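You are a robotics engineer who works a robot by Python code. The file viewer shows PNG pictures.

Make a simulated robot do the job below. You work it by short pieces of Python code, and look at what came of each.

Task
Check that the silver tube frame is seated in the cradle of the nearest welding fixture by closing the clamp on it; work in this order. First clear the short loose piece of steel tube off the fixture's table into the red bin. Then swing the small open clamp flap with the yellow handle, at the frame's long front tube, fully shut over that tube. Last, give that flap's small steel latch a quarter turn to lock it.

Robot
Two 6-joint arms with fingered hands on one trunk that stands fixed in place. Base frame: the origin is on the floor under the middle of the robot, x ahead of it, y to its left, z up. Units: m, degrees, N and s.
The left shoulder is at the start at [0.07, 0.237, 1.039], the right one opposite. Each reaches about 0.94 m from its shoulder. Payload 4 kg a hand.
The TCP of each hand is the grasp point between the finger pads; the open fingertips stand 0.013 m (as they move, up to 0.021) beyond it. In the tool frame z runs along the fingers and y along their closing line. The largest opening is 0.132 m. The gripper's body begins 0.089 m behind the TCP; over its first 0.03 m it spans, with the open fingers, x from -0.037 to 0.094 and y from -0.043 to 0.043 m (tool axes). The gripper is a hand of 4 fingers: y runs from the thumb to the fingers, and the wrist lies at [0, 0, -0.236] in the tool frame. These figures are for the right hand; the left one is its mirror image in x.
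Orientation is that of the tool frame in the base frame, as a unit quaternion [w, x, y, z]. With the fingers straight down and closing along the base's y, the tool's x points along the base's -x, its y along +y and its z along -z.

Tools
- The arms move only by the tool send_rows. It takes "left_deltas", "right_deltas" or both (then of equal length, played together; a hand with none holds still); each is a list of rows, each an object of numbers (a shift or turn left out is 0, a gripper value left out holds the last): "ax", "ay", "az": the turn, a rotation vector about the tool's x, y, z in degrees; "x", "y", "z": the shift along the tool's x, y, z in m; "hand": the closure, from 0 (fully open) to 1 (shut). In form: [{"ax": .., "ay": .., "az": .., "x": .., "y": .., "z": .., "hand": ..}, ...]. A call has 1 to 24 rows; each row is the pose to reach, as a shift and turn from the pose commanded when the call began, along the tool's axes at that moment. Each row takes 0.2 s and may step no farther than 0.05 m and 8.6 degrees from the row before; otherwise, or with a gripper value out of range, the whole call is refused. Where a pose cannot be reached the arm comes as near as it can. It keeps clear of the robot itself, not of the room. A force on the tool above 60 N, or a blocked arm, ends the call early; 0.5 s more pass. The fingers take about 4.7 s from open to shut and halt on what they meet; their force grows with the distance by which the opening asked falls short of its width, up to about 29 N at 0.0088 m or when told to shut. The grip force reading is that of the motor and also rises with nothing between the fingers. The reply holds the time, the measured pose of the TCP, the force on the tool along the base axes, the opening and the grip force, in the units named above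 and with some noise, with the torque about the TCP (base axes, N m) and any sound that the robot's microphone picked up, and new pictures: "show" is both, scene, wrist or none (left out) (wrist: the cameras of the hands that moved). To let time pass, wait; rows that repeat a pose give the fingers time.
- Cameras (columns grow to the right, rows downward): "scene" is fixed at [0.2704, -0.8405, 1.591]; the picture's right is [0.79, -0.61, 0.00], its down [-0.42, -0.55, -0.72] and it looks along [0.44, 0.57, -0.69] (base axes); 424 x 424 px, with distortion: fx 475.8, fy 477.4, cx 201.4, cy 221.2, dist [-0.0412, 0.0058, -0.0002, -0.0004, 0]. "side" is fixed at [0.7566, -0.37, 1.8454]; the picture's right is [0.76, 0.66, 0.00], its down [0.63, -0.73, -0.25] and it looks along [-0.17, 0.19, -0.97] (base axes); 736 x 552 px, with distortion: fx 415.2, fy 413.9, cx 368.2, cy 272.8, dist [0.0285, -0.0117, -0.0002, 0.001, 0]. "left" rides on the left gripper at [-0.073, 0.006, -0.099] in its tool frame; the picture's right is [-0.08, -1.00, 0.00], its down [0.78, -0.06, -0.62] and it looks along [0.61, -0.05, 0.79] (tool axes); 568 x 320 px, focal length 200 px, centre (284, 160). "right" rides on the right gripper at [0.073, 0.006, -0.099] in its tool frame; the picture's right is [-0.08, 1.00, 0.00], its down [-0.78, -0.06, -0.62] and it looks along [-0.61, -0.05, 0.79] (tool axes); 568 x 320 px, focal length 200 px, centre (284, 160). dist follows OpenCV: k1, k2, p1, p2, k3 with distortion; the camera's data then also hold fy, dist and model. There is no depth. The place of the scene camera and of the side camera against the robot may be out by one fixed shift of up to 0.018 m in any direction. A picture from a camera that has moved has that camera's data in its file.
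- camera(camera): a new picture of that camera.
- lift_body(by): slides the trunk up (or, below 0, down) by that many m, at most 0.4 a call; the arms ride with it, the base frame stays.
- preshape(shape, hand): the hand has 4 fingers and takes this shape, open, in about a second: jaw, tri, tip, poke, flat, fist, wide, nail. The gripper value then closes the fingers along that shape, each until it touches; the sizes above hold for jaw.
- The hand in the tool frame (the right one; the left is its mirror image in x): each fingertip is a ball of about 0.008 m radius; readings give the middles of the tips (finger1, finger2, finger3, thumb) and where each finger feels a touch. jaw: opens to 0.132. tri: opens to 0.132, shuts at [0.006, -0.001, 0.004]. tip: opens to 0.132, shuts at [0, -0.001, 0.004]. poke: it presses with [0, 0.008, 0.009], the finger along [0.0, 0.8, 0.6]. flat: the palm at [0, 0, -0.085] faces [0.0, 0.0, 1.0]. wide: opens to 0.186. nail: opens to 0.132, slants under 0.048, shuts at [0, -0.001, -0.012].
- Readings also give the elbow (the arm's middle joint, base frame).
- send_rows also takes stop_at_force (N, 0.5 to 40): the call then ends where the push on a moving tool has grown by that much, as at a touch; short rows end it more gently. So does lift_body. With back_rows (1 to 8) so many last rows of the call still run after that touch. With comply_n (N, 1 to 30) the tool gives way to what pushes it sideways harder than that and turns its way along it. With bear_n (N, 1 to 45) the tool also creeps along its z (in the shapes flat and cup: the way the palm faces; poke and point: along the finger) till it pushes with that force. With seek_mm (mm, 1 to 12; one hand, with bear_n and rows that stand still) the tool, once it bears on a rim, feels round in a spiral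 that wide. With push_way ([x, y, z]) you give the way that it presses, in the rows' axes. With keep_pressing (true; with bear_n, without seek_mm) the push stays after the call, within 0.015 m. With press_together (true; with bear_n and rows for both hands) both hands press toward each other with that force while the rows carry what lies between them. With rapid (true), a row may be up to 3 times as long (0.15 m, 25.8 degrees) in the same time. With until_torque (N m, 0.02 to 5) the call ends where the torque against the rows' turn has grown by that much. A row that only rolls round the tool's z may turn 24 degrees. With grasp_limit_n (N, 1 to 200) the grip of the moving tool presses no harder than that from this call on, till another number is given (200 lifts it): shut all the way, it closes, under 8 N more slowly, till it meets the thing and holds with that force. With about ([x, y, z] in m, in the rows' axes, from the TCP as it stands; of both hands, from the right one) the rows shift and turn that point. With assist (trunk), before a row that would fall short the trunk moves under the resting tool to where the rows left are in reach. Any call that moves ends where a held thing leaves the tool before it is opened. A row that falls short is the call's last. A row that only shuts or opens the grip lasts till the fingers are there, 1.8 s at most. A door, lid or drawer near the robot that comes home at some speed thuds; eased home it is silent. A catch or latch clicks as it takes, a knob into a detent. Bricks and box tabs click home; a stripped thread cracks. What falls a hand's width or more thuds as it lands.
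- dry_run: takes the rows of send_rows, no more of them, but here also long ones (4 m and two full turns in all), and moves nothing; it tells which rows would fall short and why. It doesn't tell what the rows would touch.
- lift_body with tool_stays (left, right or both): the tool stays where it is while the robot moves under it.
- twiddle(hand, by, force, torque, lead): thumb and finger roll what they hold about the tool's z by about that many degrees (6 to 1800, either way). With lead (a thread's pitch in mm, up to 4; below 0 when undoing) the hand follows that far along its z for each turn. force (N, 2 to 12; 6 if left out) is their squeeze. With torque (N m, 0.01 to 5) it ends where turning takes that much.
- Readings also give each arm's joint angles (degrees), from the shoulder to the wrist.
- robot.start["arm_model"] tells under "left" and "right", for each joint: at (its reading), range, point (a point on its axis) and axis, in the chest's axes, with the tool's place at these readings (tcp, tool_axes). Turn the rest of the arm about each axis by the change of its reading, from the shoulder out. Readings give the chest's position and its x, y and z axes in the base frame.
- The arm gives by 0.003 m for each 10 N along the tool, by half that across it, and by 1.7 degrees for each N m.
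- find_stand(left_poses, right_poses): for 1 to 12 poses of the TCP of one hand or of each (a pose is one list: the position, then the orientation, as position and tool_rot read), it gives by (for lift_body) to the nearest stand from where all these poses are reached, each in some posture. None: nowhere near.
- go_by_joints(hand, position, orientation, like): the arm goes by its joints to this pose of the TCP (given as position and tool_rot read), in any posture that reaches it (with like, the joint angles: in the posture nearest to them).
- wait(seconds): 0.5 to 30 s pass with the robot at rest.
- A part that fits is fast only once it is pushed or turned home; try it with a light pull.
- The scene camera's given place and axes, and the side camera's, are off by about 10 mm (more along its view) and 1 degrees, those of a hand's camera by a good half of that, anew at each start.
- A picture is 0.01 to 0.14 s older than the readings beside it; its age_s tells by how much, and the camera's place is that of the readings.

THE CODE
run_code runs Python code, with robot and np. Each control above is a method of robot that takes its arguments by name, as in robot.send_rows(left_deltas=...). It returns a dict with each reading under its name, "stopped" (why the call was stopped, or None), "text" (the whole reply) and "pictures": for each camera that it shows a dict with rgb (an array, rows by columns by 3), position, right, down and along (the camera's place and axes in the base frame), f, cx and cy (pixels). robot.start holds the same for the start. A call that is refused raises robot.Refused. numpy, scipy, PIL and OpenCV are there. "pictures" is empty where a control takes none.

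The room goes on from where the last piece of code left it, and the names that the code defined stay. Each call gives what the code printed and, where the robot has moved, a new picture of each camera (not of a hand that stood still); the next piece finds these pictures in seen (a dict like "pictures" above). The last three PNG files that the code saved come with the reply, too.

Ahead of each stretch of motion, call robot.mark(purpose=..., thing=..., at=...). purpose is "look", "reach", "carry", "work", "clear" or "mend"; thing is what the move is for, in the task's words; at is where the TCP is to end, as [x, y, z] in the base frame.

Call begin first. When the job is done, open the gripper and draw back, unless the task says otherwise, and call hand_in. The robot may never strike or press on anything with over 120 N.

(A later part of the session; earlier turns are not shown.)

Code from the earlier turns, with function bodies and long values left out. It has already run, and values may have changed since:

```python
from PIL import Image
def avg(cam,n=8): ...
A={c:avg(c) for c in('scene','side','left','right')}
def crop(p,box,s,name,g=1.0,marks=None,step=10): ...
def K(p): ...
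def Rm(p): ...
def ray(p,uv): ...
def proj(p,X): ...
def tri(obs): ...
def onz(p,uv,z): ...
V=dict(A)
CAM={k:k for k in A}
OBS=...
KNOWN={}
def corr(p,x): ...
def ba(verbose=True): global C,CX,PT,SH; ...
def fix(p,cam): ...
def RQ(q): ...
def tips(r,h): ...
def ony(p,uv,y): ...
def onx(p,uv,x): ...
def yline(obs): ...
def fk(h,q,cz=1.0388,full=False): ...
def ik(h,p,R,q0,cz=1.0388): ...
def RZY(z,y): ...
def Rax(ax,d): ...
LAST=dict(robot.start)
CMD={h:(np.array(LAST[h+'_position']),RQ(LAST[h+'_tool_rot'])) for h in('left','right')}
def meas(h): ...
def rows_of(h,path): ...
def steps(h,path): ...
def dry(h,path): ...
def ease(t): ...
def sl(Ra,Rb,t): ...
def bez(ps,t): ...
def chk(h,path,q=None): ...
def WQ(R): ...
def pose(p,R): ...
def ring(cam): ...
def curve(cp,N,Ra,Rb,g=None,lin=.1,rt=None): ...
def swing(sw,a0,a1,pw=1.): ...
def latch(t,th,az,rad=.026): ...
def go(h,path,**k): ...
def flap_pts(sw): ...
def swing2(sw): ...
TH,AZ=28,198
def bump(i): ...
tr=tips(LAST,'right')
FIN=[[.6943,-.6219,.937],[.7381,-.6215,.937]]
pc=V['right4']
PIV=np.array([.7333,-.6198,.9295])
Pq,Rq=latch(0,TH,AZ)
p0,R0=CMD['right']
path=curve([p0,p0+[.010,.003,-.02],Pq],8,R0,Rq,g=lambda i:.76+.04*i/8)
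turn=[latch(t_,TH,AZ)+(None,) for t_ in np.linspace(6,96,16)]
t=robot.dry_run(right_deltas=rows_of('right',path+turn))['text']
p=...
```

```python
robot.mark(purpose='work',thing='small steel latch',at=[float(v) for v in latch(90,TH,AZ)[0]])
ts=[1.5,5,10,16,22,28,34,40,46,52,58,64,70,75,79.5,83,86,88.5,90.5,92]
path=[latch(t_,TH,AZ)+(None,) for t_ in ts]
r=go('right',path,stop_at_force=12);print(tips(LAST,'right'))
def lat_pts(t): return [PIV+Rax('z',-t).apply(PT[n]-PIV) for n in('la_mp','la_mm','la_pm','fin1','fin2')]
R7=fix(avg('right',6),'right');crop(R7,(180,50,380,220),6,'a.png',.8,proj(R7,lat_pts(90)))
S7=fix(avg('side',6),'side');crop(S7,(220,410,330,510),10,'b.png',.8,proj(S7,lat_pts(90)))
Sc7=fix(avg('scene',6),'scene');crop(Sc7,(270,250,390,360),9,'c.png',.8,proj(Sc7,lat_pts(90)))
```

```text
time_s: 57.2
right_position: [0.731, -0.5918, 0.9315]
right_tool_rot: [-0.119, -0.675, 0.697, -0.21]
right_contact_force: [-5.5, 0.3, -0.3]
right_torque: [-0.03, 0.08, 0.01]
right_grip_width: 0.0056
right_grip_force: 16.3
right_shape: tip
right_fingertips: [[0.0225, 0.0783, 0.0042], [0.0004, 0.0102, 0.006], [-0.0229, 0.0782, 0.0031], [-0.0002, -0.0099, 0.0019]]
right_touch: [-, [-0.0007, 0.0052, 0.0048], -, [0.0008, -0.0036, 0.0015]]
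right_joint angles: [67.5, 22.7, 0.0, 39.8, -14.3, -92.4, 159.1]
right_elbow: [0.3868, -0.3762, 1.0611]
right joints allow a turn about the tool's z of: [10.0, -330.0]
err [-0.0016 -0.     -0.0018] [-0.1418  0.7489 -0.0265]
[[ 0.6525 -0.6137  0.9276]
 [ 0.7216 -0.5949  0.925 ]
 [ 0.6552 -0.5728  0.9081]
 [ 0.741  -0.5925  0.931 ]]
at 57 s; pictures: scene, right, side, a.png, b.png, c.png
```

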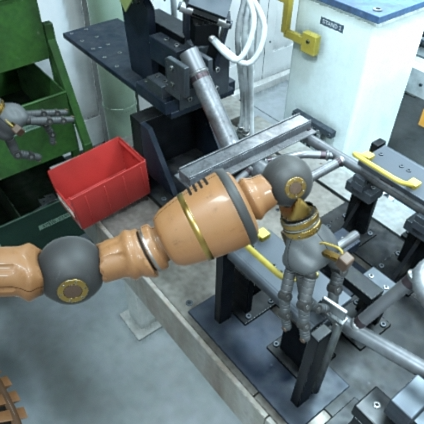

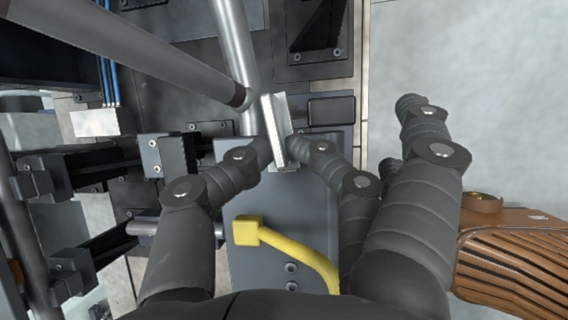

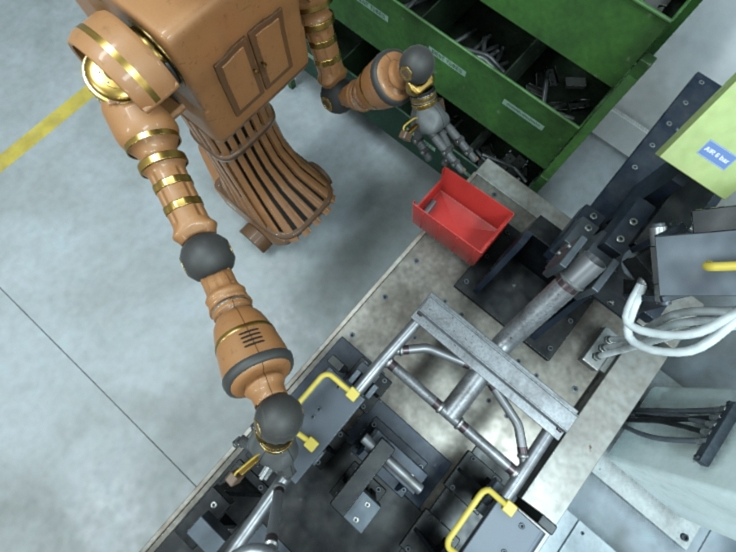

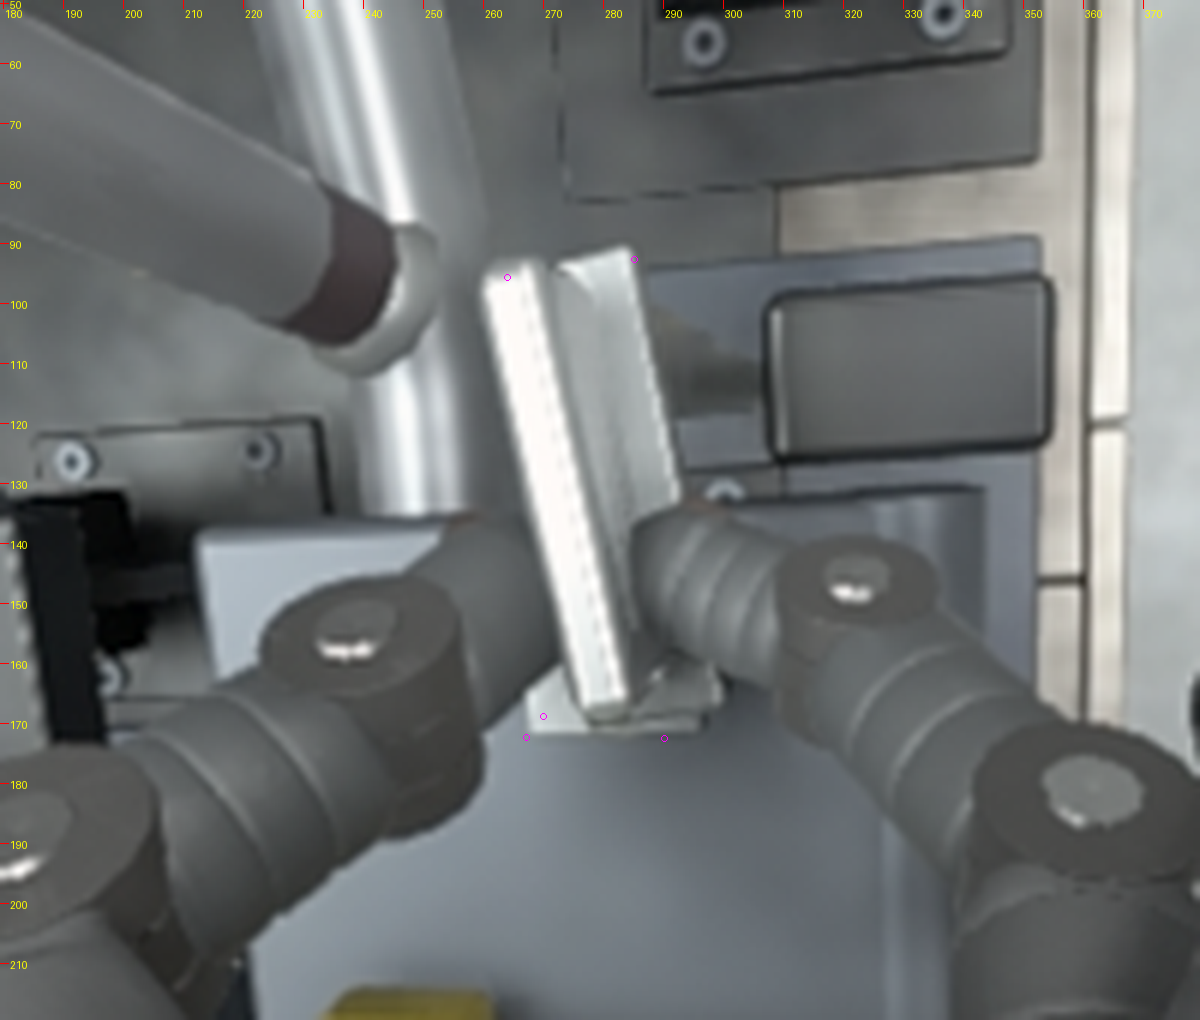

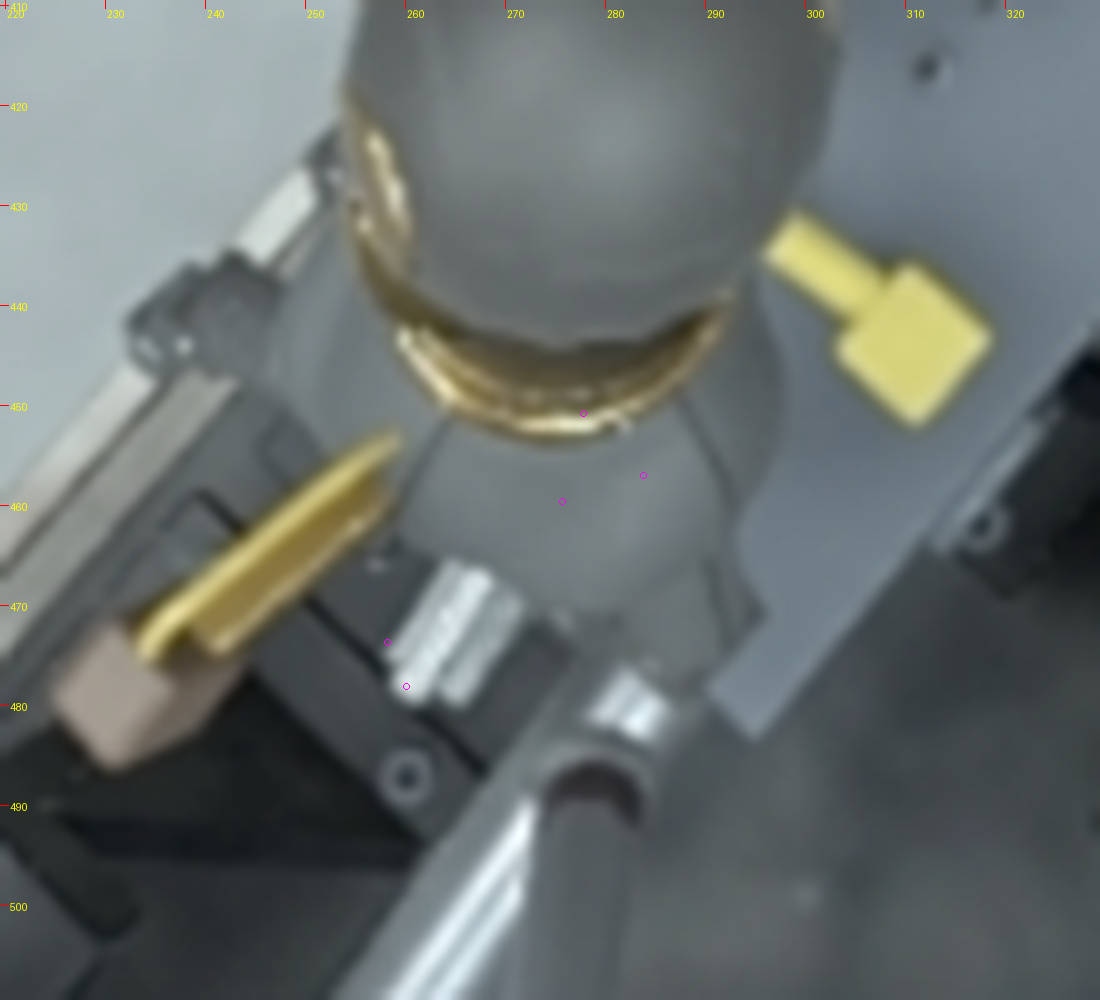

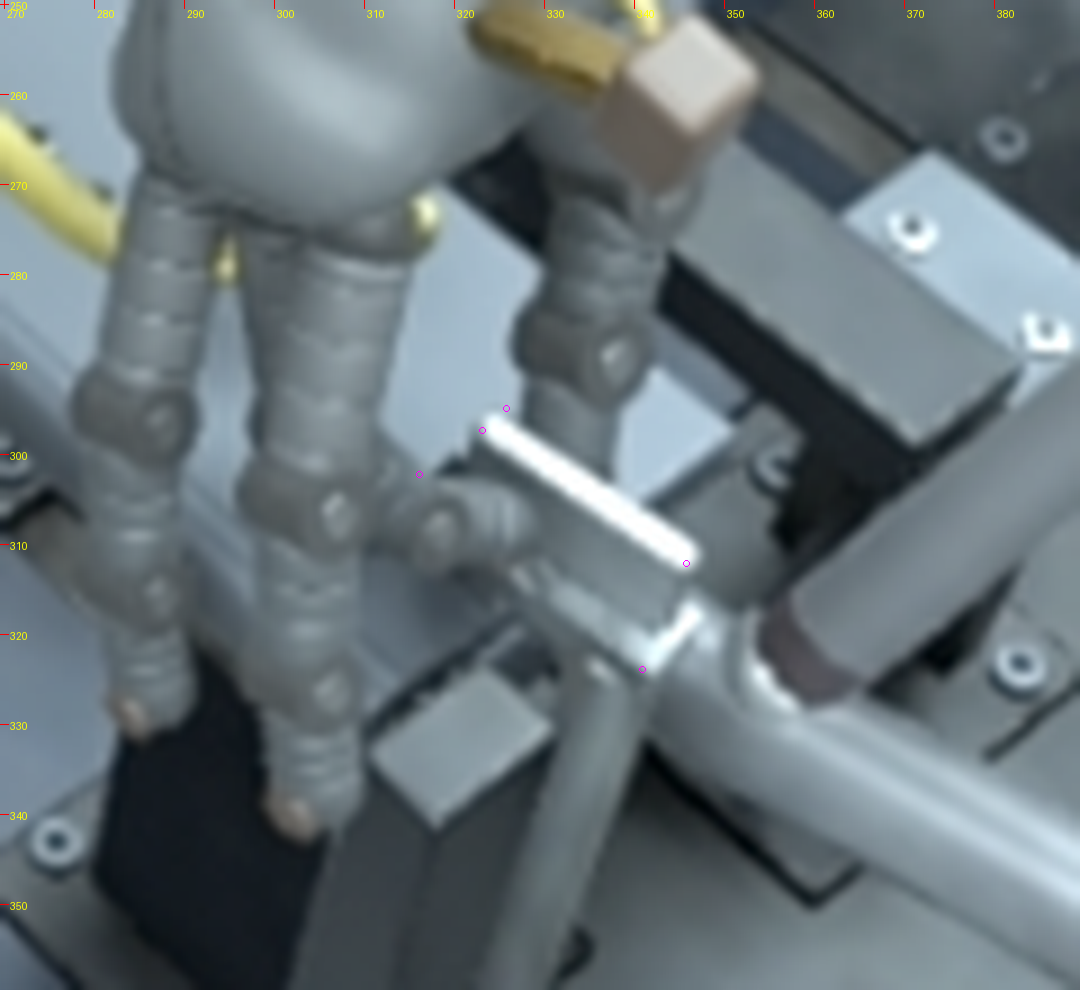

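```python
def ang(p,a,b,z=.9375):
    A_,B_=onz(p,a,z),onz(p,b,z);d=A_-B_;return round(180-np.degrees(np.arctan2(d[1],d[0]))%360,1),A_,B_
print(ang(R7,(280,166),(264,95.5)),'flap edge',ang(R7,(221,213),(212,139),.897),'hinge edge',ang(R7,(343.5,155),(343,131),.889))
path=[]
for t_ in np.arange(94,106.1,1.5):
    R=latch(92+(t_-92)*.25,TH,AZ)[1];path.append((PIV+Rax('z',-t_).apply([-.026,0,0])+[0,.0005*(t_-92)/14,0]-R.apply([0,-.001,.0045]),R,None))
t=robot.dry_run(right_deltas=rows_of('right',path))['text'];print(t)
if 'fall short' not in t:
    r=go('right',path,stop_at_force=6);print(tips(LAST,'right'))
    R8=fix(avg('right',6),'right');crop(R8,(180,50,380,220),6,'a.png',1.,proj(R8,lat_pts(90)))
    Sc8=fix(avg('scene',6),'scene');crop(Sc8,(270,250,390,360),9,'c.png',.8,proj(Sc8,lat_pts(90)))
```

```text
(np.float64(81.4), array([ 0.7271, -0.5838,  0.9375]), array([ 0.7335, -0.6263,  0.9375])) flap edge (np.float64(91.1), array([ 0.7948, -0.5308,  0.897 ]), array([ 0.7934, -0.5996,  0.897 ])) hinge edge (np.float64(89.4), array([ 0.6837, -0.5801,  0.889 ]), array([ 0.6839, -0.5996,  0.889 ]))
every row is in reach
right fingertips at the last pose, as now bent (base frame): [[0.659, -0.61, 0.929], [0.729, -0.594, 0.927], [0.665, -0.569, 0.909], [0.749, -0.594, 0.933]]
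time_s: 59.3
right_position: [0.7341, -0.5926, 0.9323]
right_tool_rot: [-0.124, -0.654, 0.718, -0.206]
right_contact_force: [-10.5, 2.0, 0.5]
right_torque: [-0.01, 0.13, -0.08]
right_grip_width: 0.0056
right_grip_force: 15.9
right_shape: tip
right_fingertips: [[0.0225, 0.0783, 0.0042], [0.0004, 0.0102, 0.006], [-0.0229, 0.0782, 0.0031], [-0.0002, -0.0099, 0.0019]]
right_touch: [-, [-0.0008, 0.0053, 0.0057], -, [0.0007, -0.0027, 0.0001]]
right_joint angles: [71.5, 21.8, 0.0, 32.2, -16.8, -90.1, 163.1]
right_elbow: [0.3934, -0.3678, 1.0833]
right joints allow a turn about the tool's z of: [0.0, -330.0]
err [-0.0049 -0.0004 -0.001 ] [ 0.0531  0.6687 -0.0013]
[[ 0.6544 -0.6097  0.9282]
 [ 0.7245 -0.5951  0.9258]
 [ 0.6597 -0.569   0.9089]
 [ 0.7441 -0.5939  0.9319]]
at 59 s; pictures: scene, right, side, a.png, c.png
```

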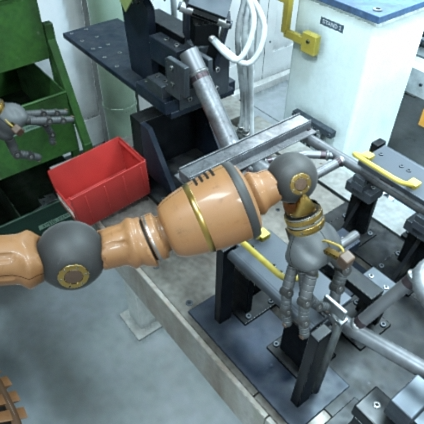

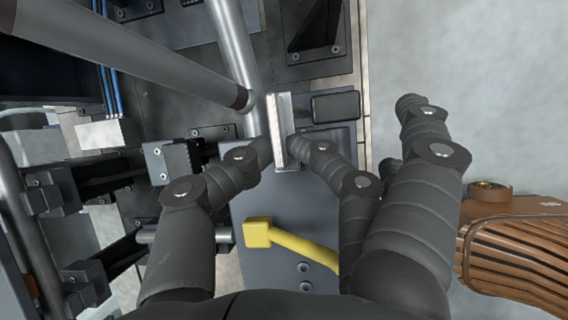

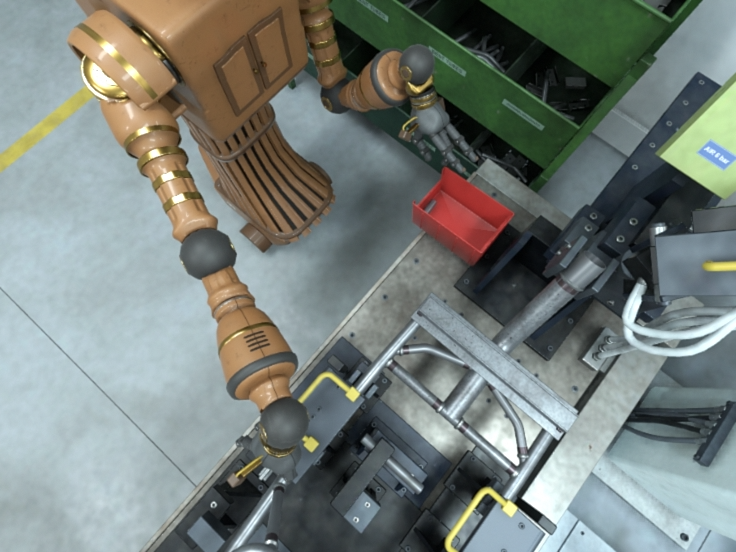

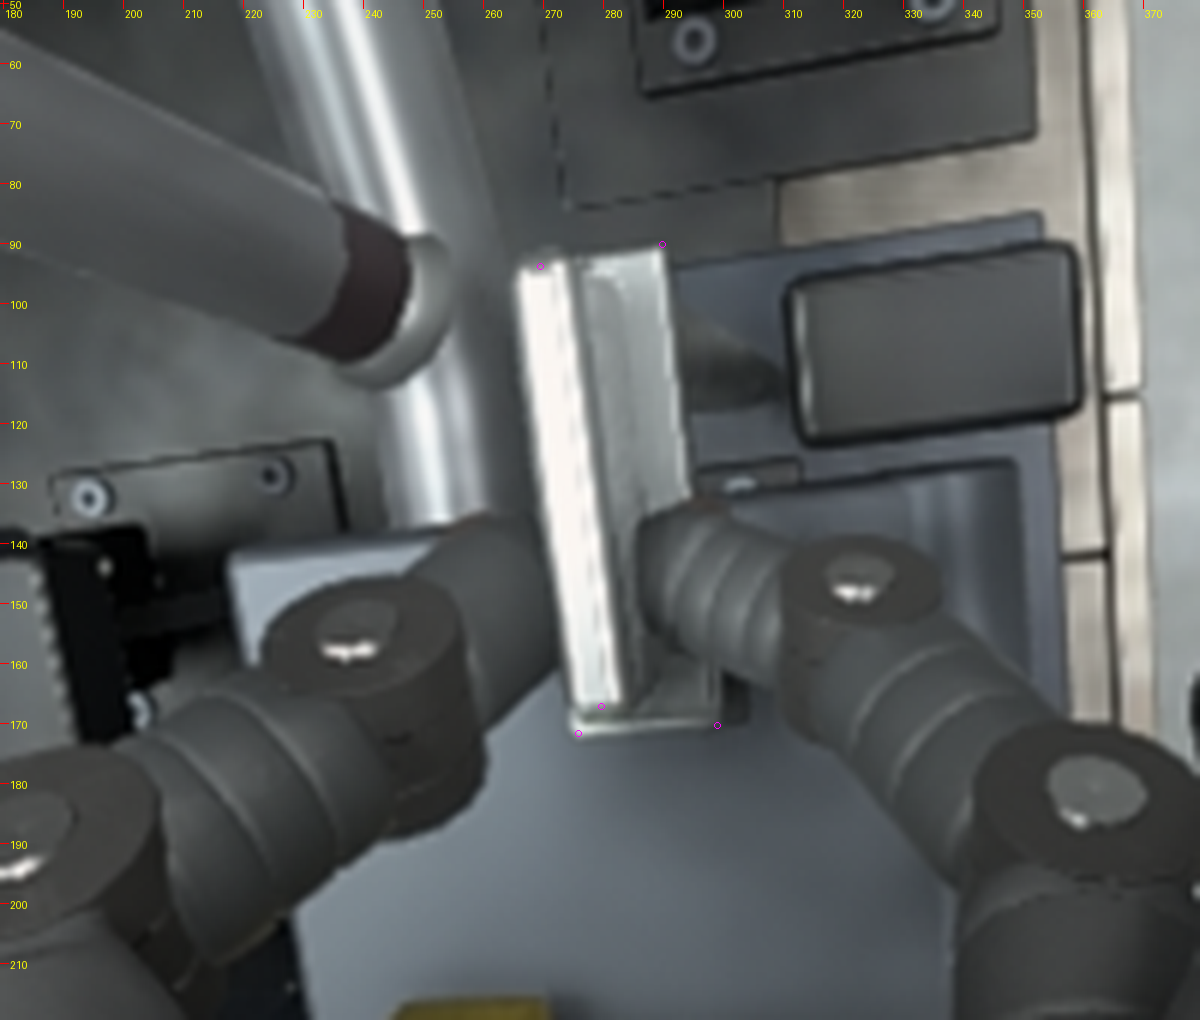

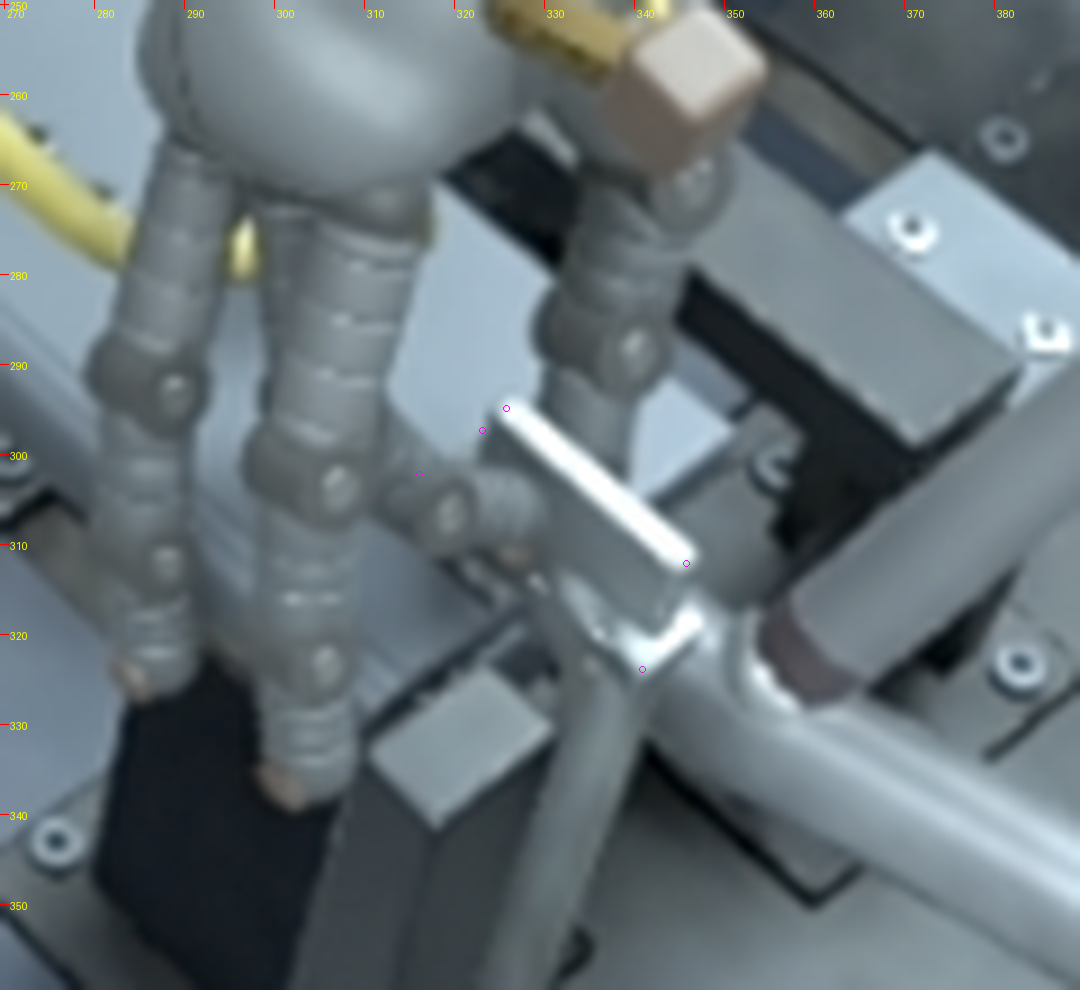

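```python
print(ang(R8,(278.3,166.3),(269.3,94.5)))
p0,R0=CMD['right'];pc=p0+[-.004,0,0]
Pe=np.array([.59,-.56,1.02]);Re=latch(55,32,AZ)[1]
path=[(p0,R0,.82),(pc,R0,.78)]+curve([pc,pc+[-.003,.008,.06],[.69,-.575,1.025],Pe],17,R0,Re,g=lambda i:max(0,.78*(1-i/17)))
t=robot.dry_run(right_deltas=rows_of('right',path))['text'];print(t,steps('right',path));chk('right',path[::3])
if 'fall short' not in t:
    robot.mark(purpose='clear',thing='small steel latch',at=[float(v) for v in Pe])
    r=go('right',path)
    S9=fix(avg('side'),'side');crop(S9,(220,350,400,510),7,'a.png',.8,proj(S9,lat_pts(90)+flap_pts(105)))
    Sc9=fix(avg('scene'),'scene');crop(Sc9,(200,200,390,360),7,'b.png',.8,proj(Sc9,lat_pts(90)+flap_pts(105)))
    d=np.abs(S9['rgb'].astype(float)-A['side']['rgb']).max(2);Image.fromarray(np.hstack([S9['rgb'],np.repeat(np.clip(d*4,0,255).astype(np.uint8)[...,None],3,2)])).save('c.png')
```

```text
(np.float64(90.8), array([ 0.7343, -0.5829,  0.9375]), array([ 0.7337, -0.6259,  0.9375]))
every row is in reach
right fingertips at the last pose, as now bent (base frame): [[0.542, -0.625, 1.016], [0.585, -0.568, 1.015], [0.52, -0.591, 0.994], [0.599, -0.555, 1.02]] (np.float64(0.01659225750649187), np.float64(3.4667881293830902))
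[ 0.739  -0.5922  0.9333] [ 72.  22.   0.  31. -17. -89. 164.] 0.0
[ 0.7343 -0.591   0.9422] [ 69.  22.   0.  38. -15. -92. 161.] 0.0
[ 0.7248 -0.5858  0.9735] [ 65.  24.   0.  51. -11. -98. 153.] 0.0
[ 0.6921 -0.5773  1.0049] [  58.   28.    0.   69.   -3. -106.  144.] 0.0
[ 0.6462 -0.5688  1.0183] [  49.   36.    0.   86.   10. -111.  140.] 0.0
[ 0.6077 -0.5627  1.0205] [  41.   45.    0.   97.   25. -112.  142.] 0.0
[ 0.59 -0.56  1.02] [  37.   51.    0.  101.   33. -110.  144.] 0.0
time_s: 65.6
right_position: [0.5912, -0.5589, 1.0199]
right_tool_rot: [0.048, 0.853, -0.444, 0.27]
right_contact_force: [0.1, -0.5, -0.4]
right_torque: [0.0, 0.03, -0.01]
right_grip_width: 0.132
right_grip_force: 0.0
right_shape: tip
right_fingertips: [[0.0231, 0.1016, -0.0126], [-0.0013, 0.0746, 0.0049], [-0.0231, 0.101, -0.0105], [-0.0001, -0.0747, 0.0037]]
right_joint angles: [37.4, 50.2, 0.0, 101.4, 32.8, -110.2, 143.1]
right_elbow: [0.2327, -0.512, 0.9944]
right joints allow a turn about the tool's z of: [20.0, -310.0]
err [ 0.0012  0.0011 -0.0001] [-0.1443  0.3192 -0.0835]
at 66 s; pictures: scene, right, side, a.png, b.png, c.png
```

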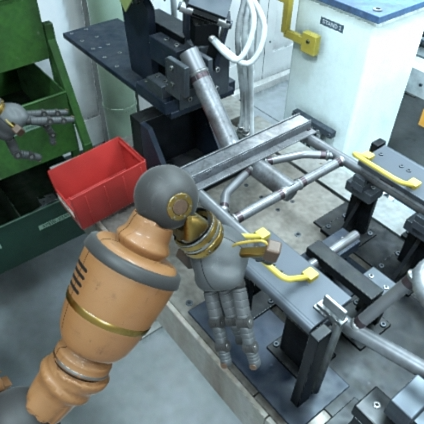

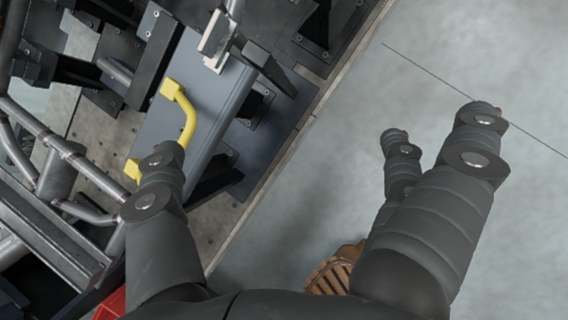

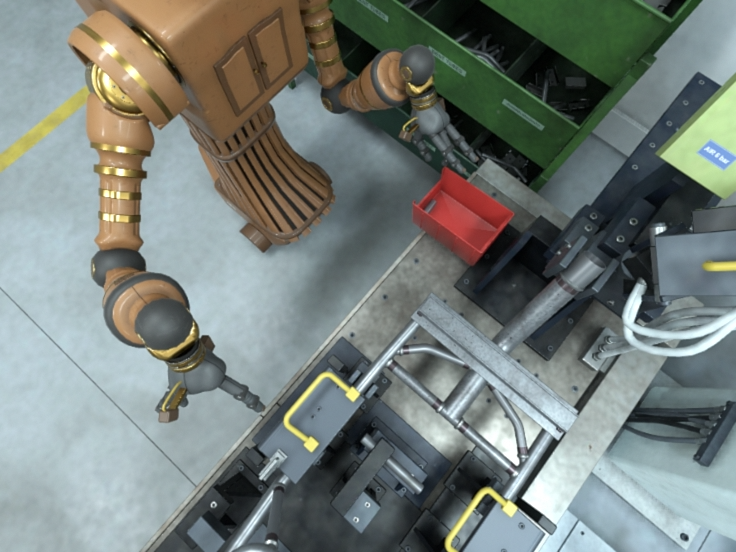

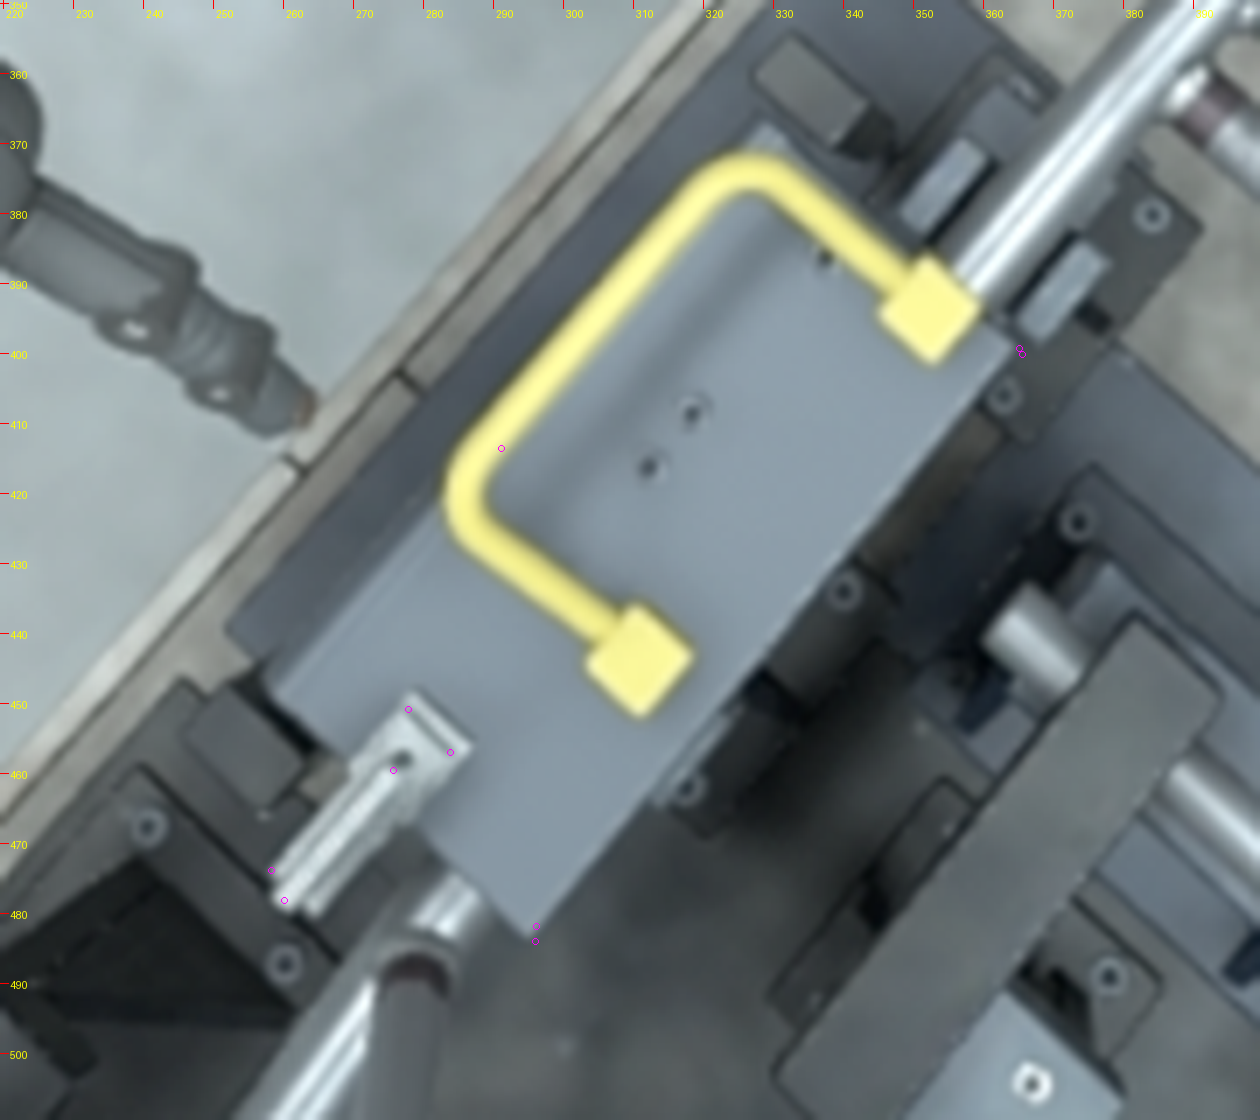

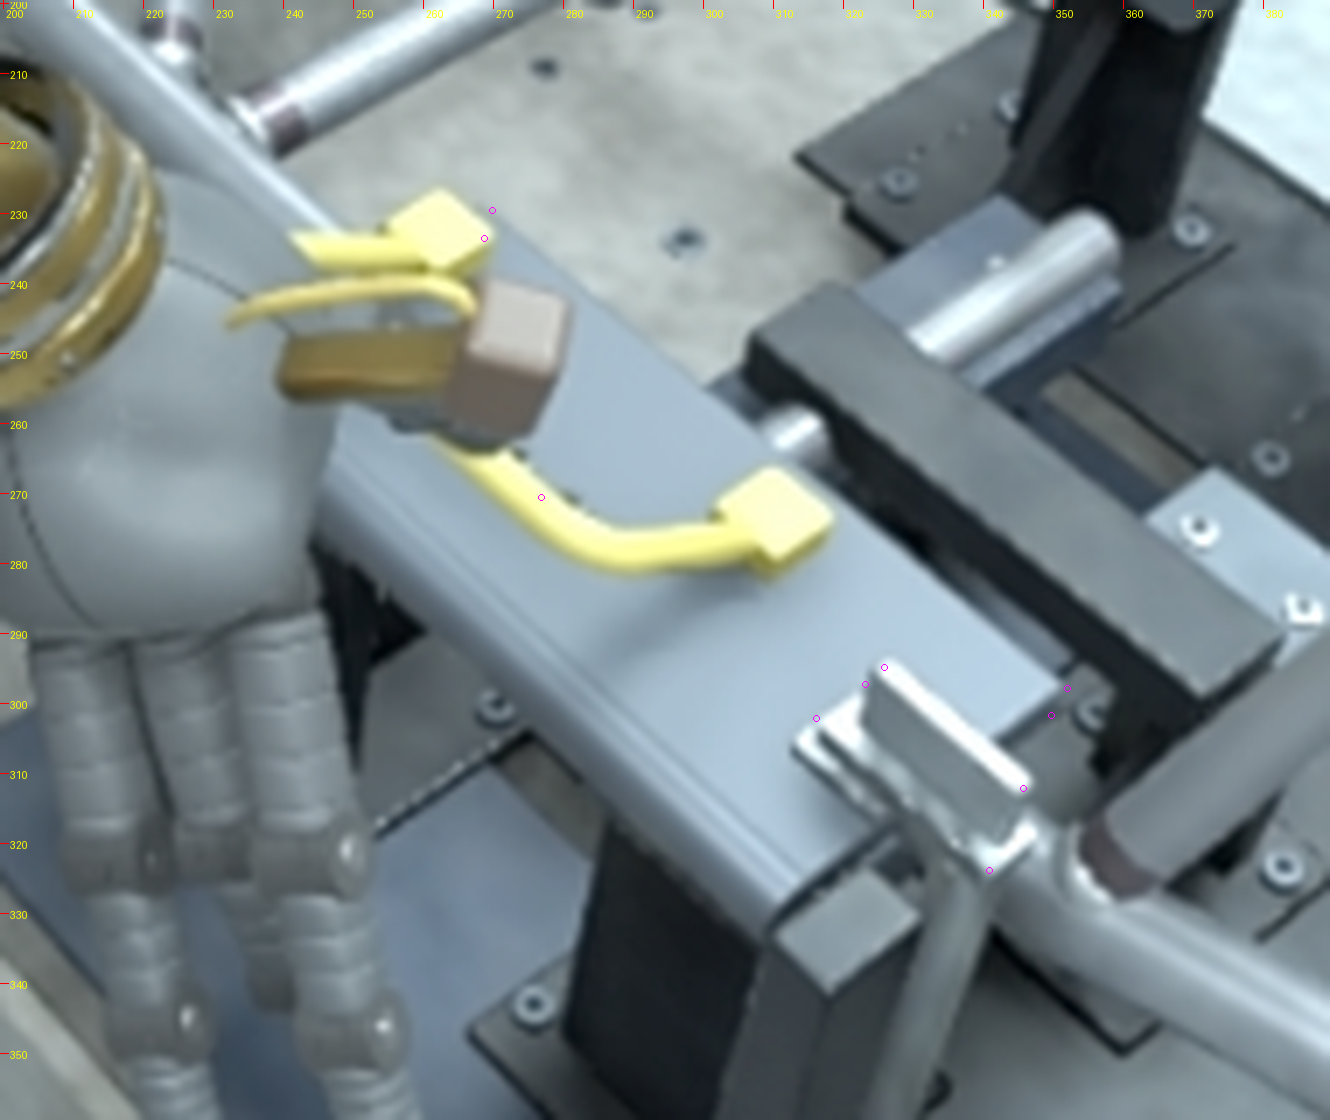

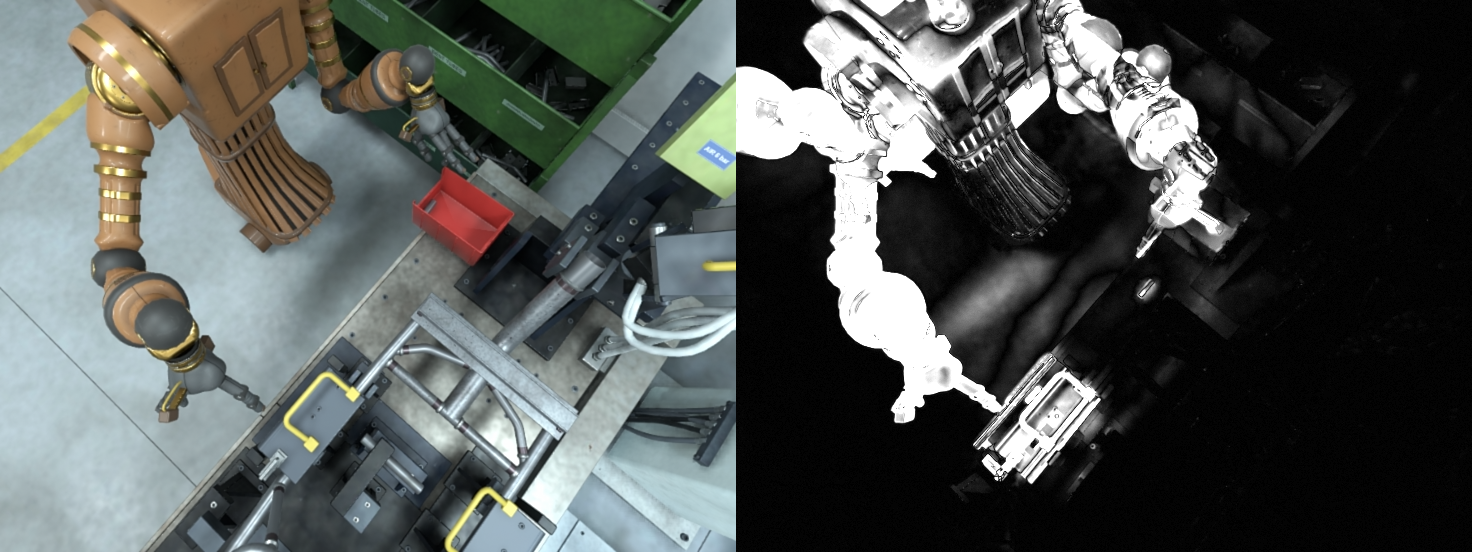

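Request:
hand_in()

```text
Handed in.
```

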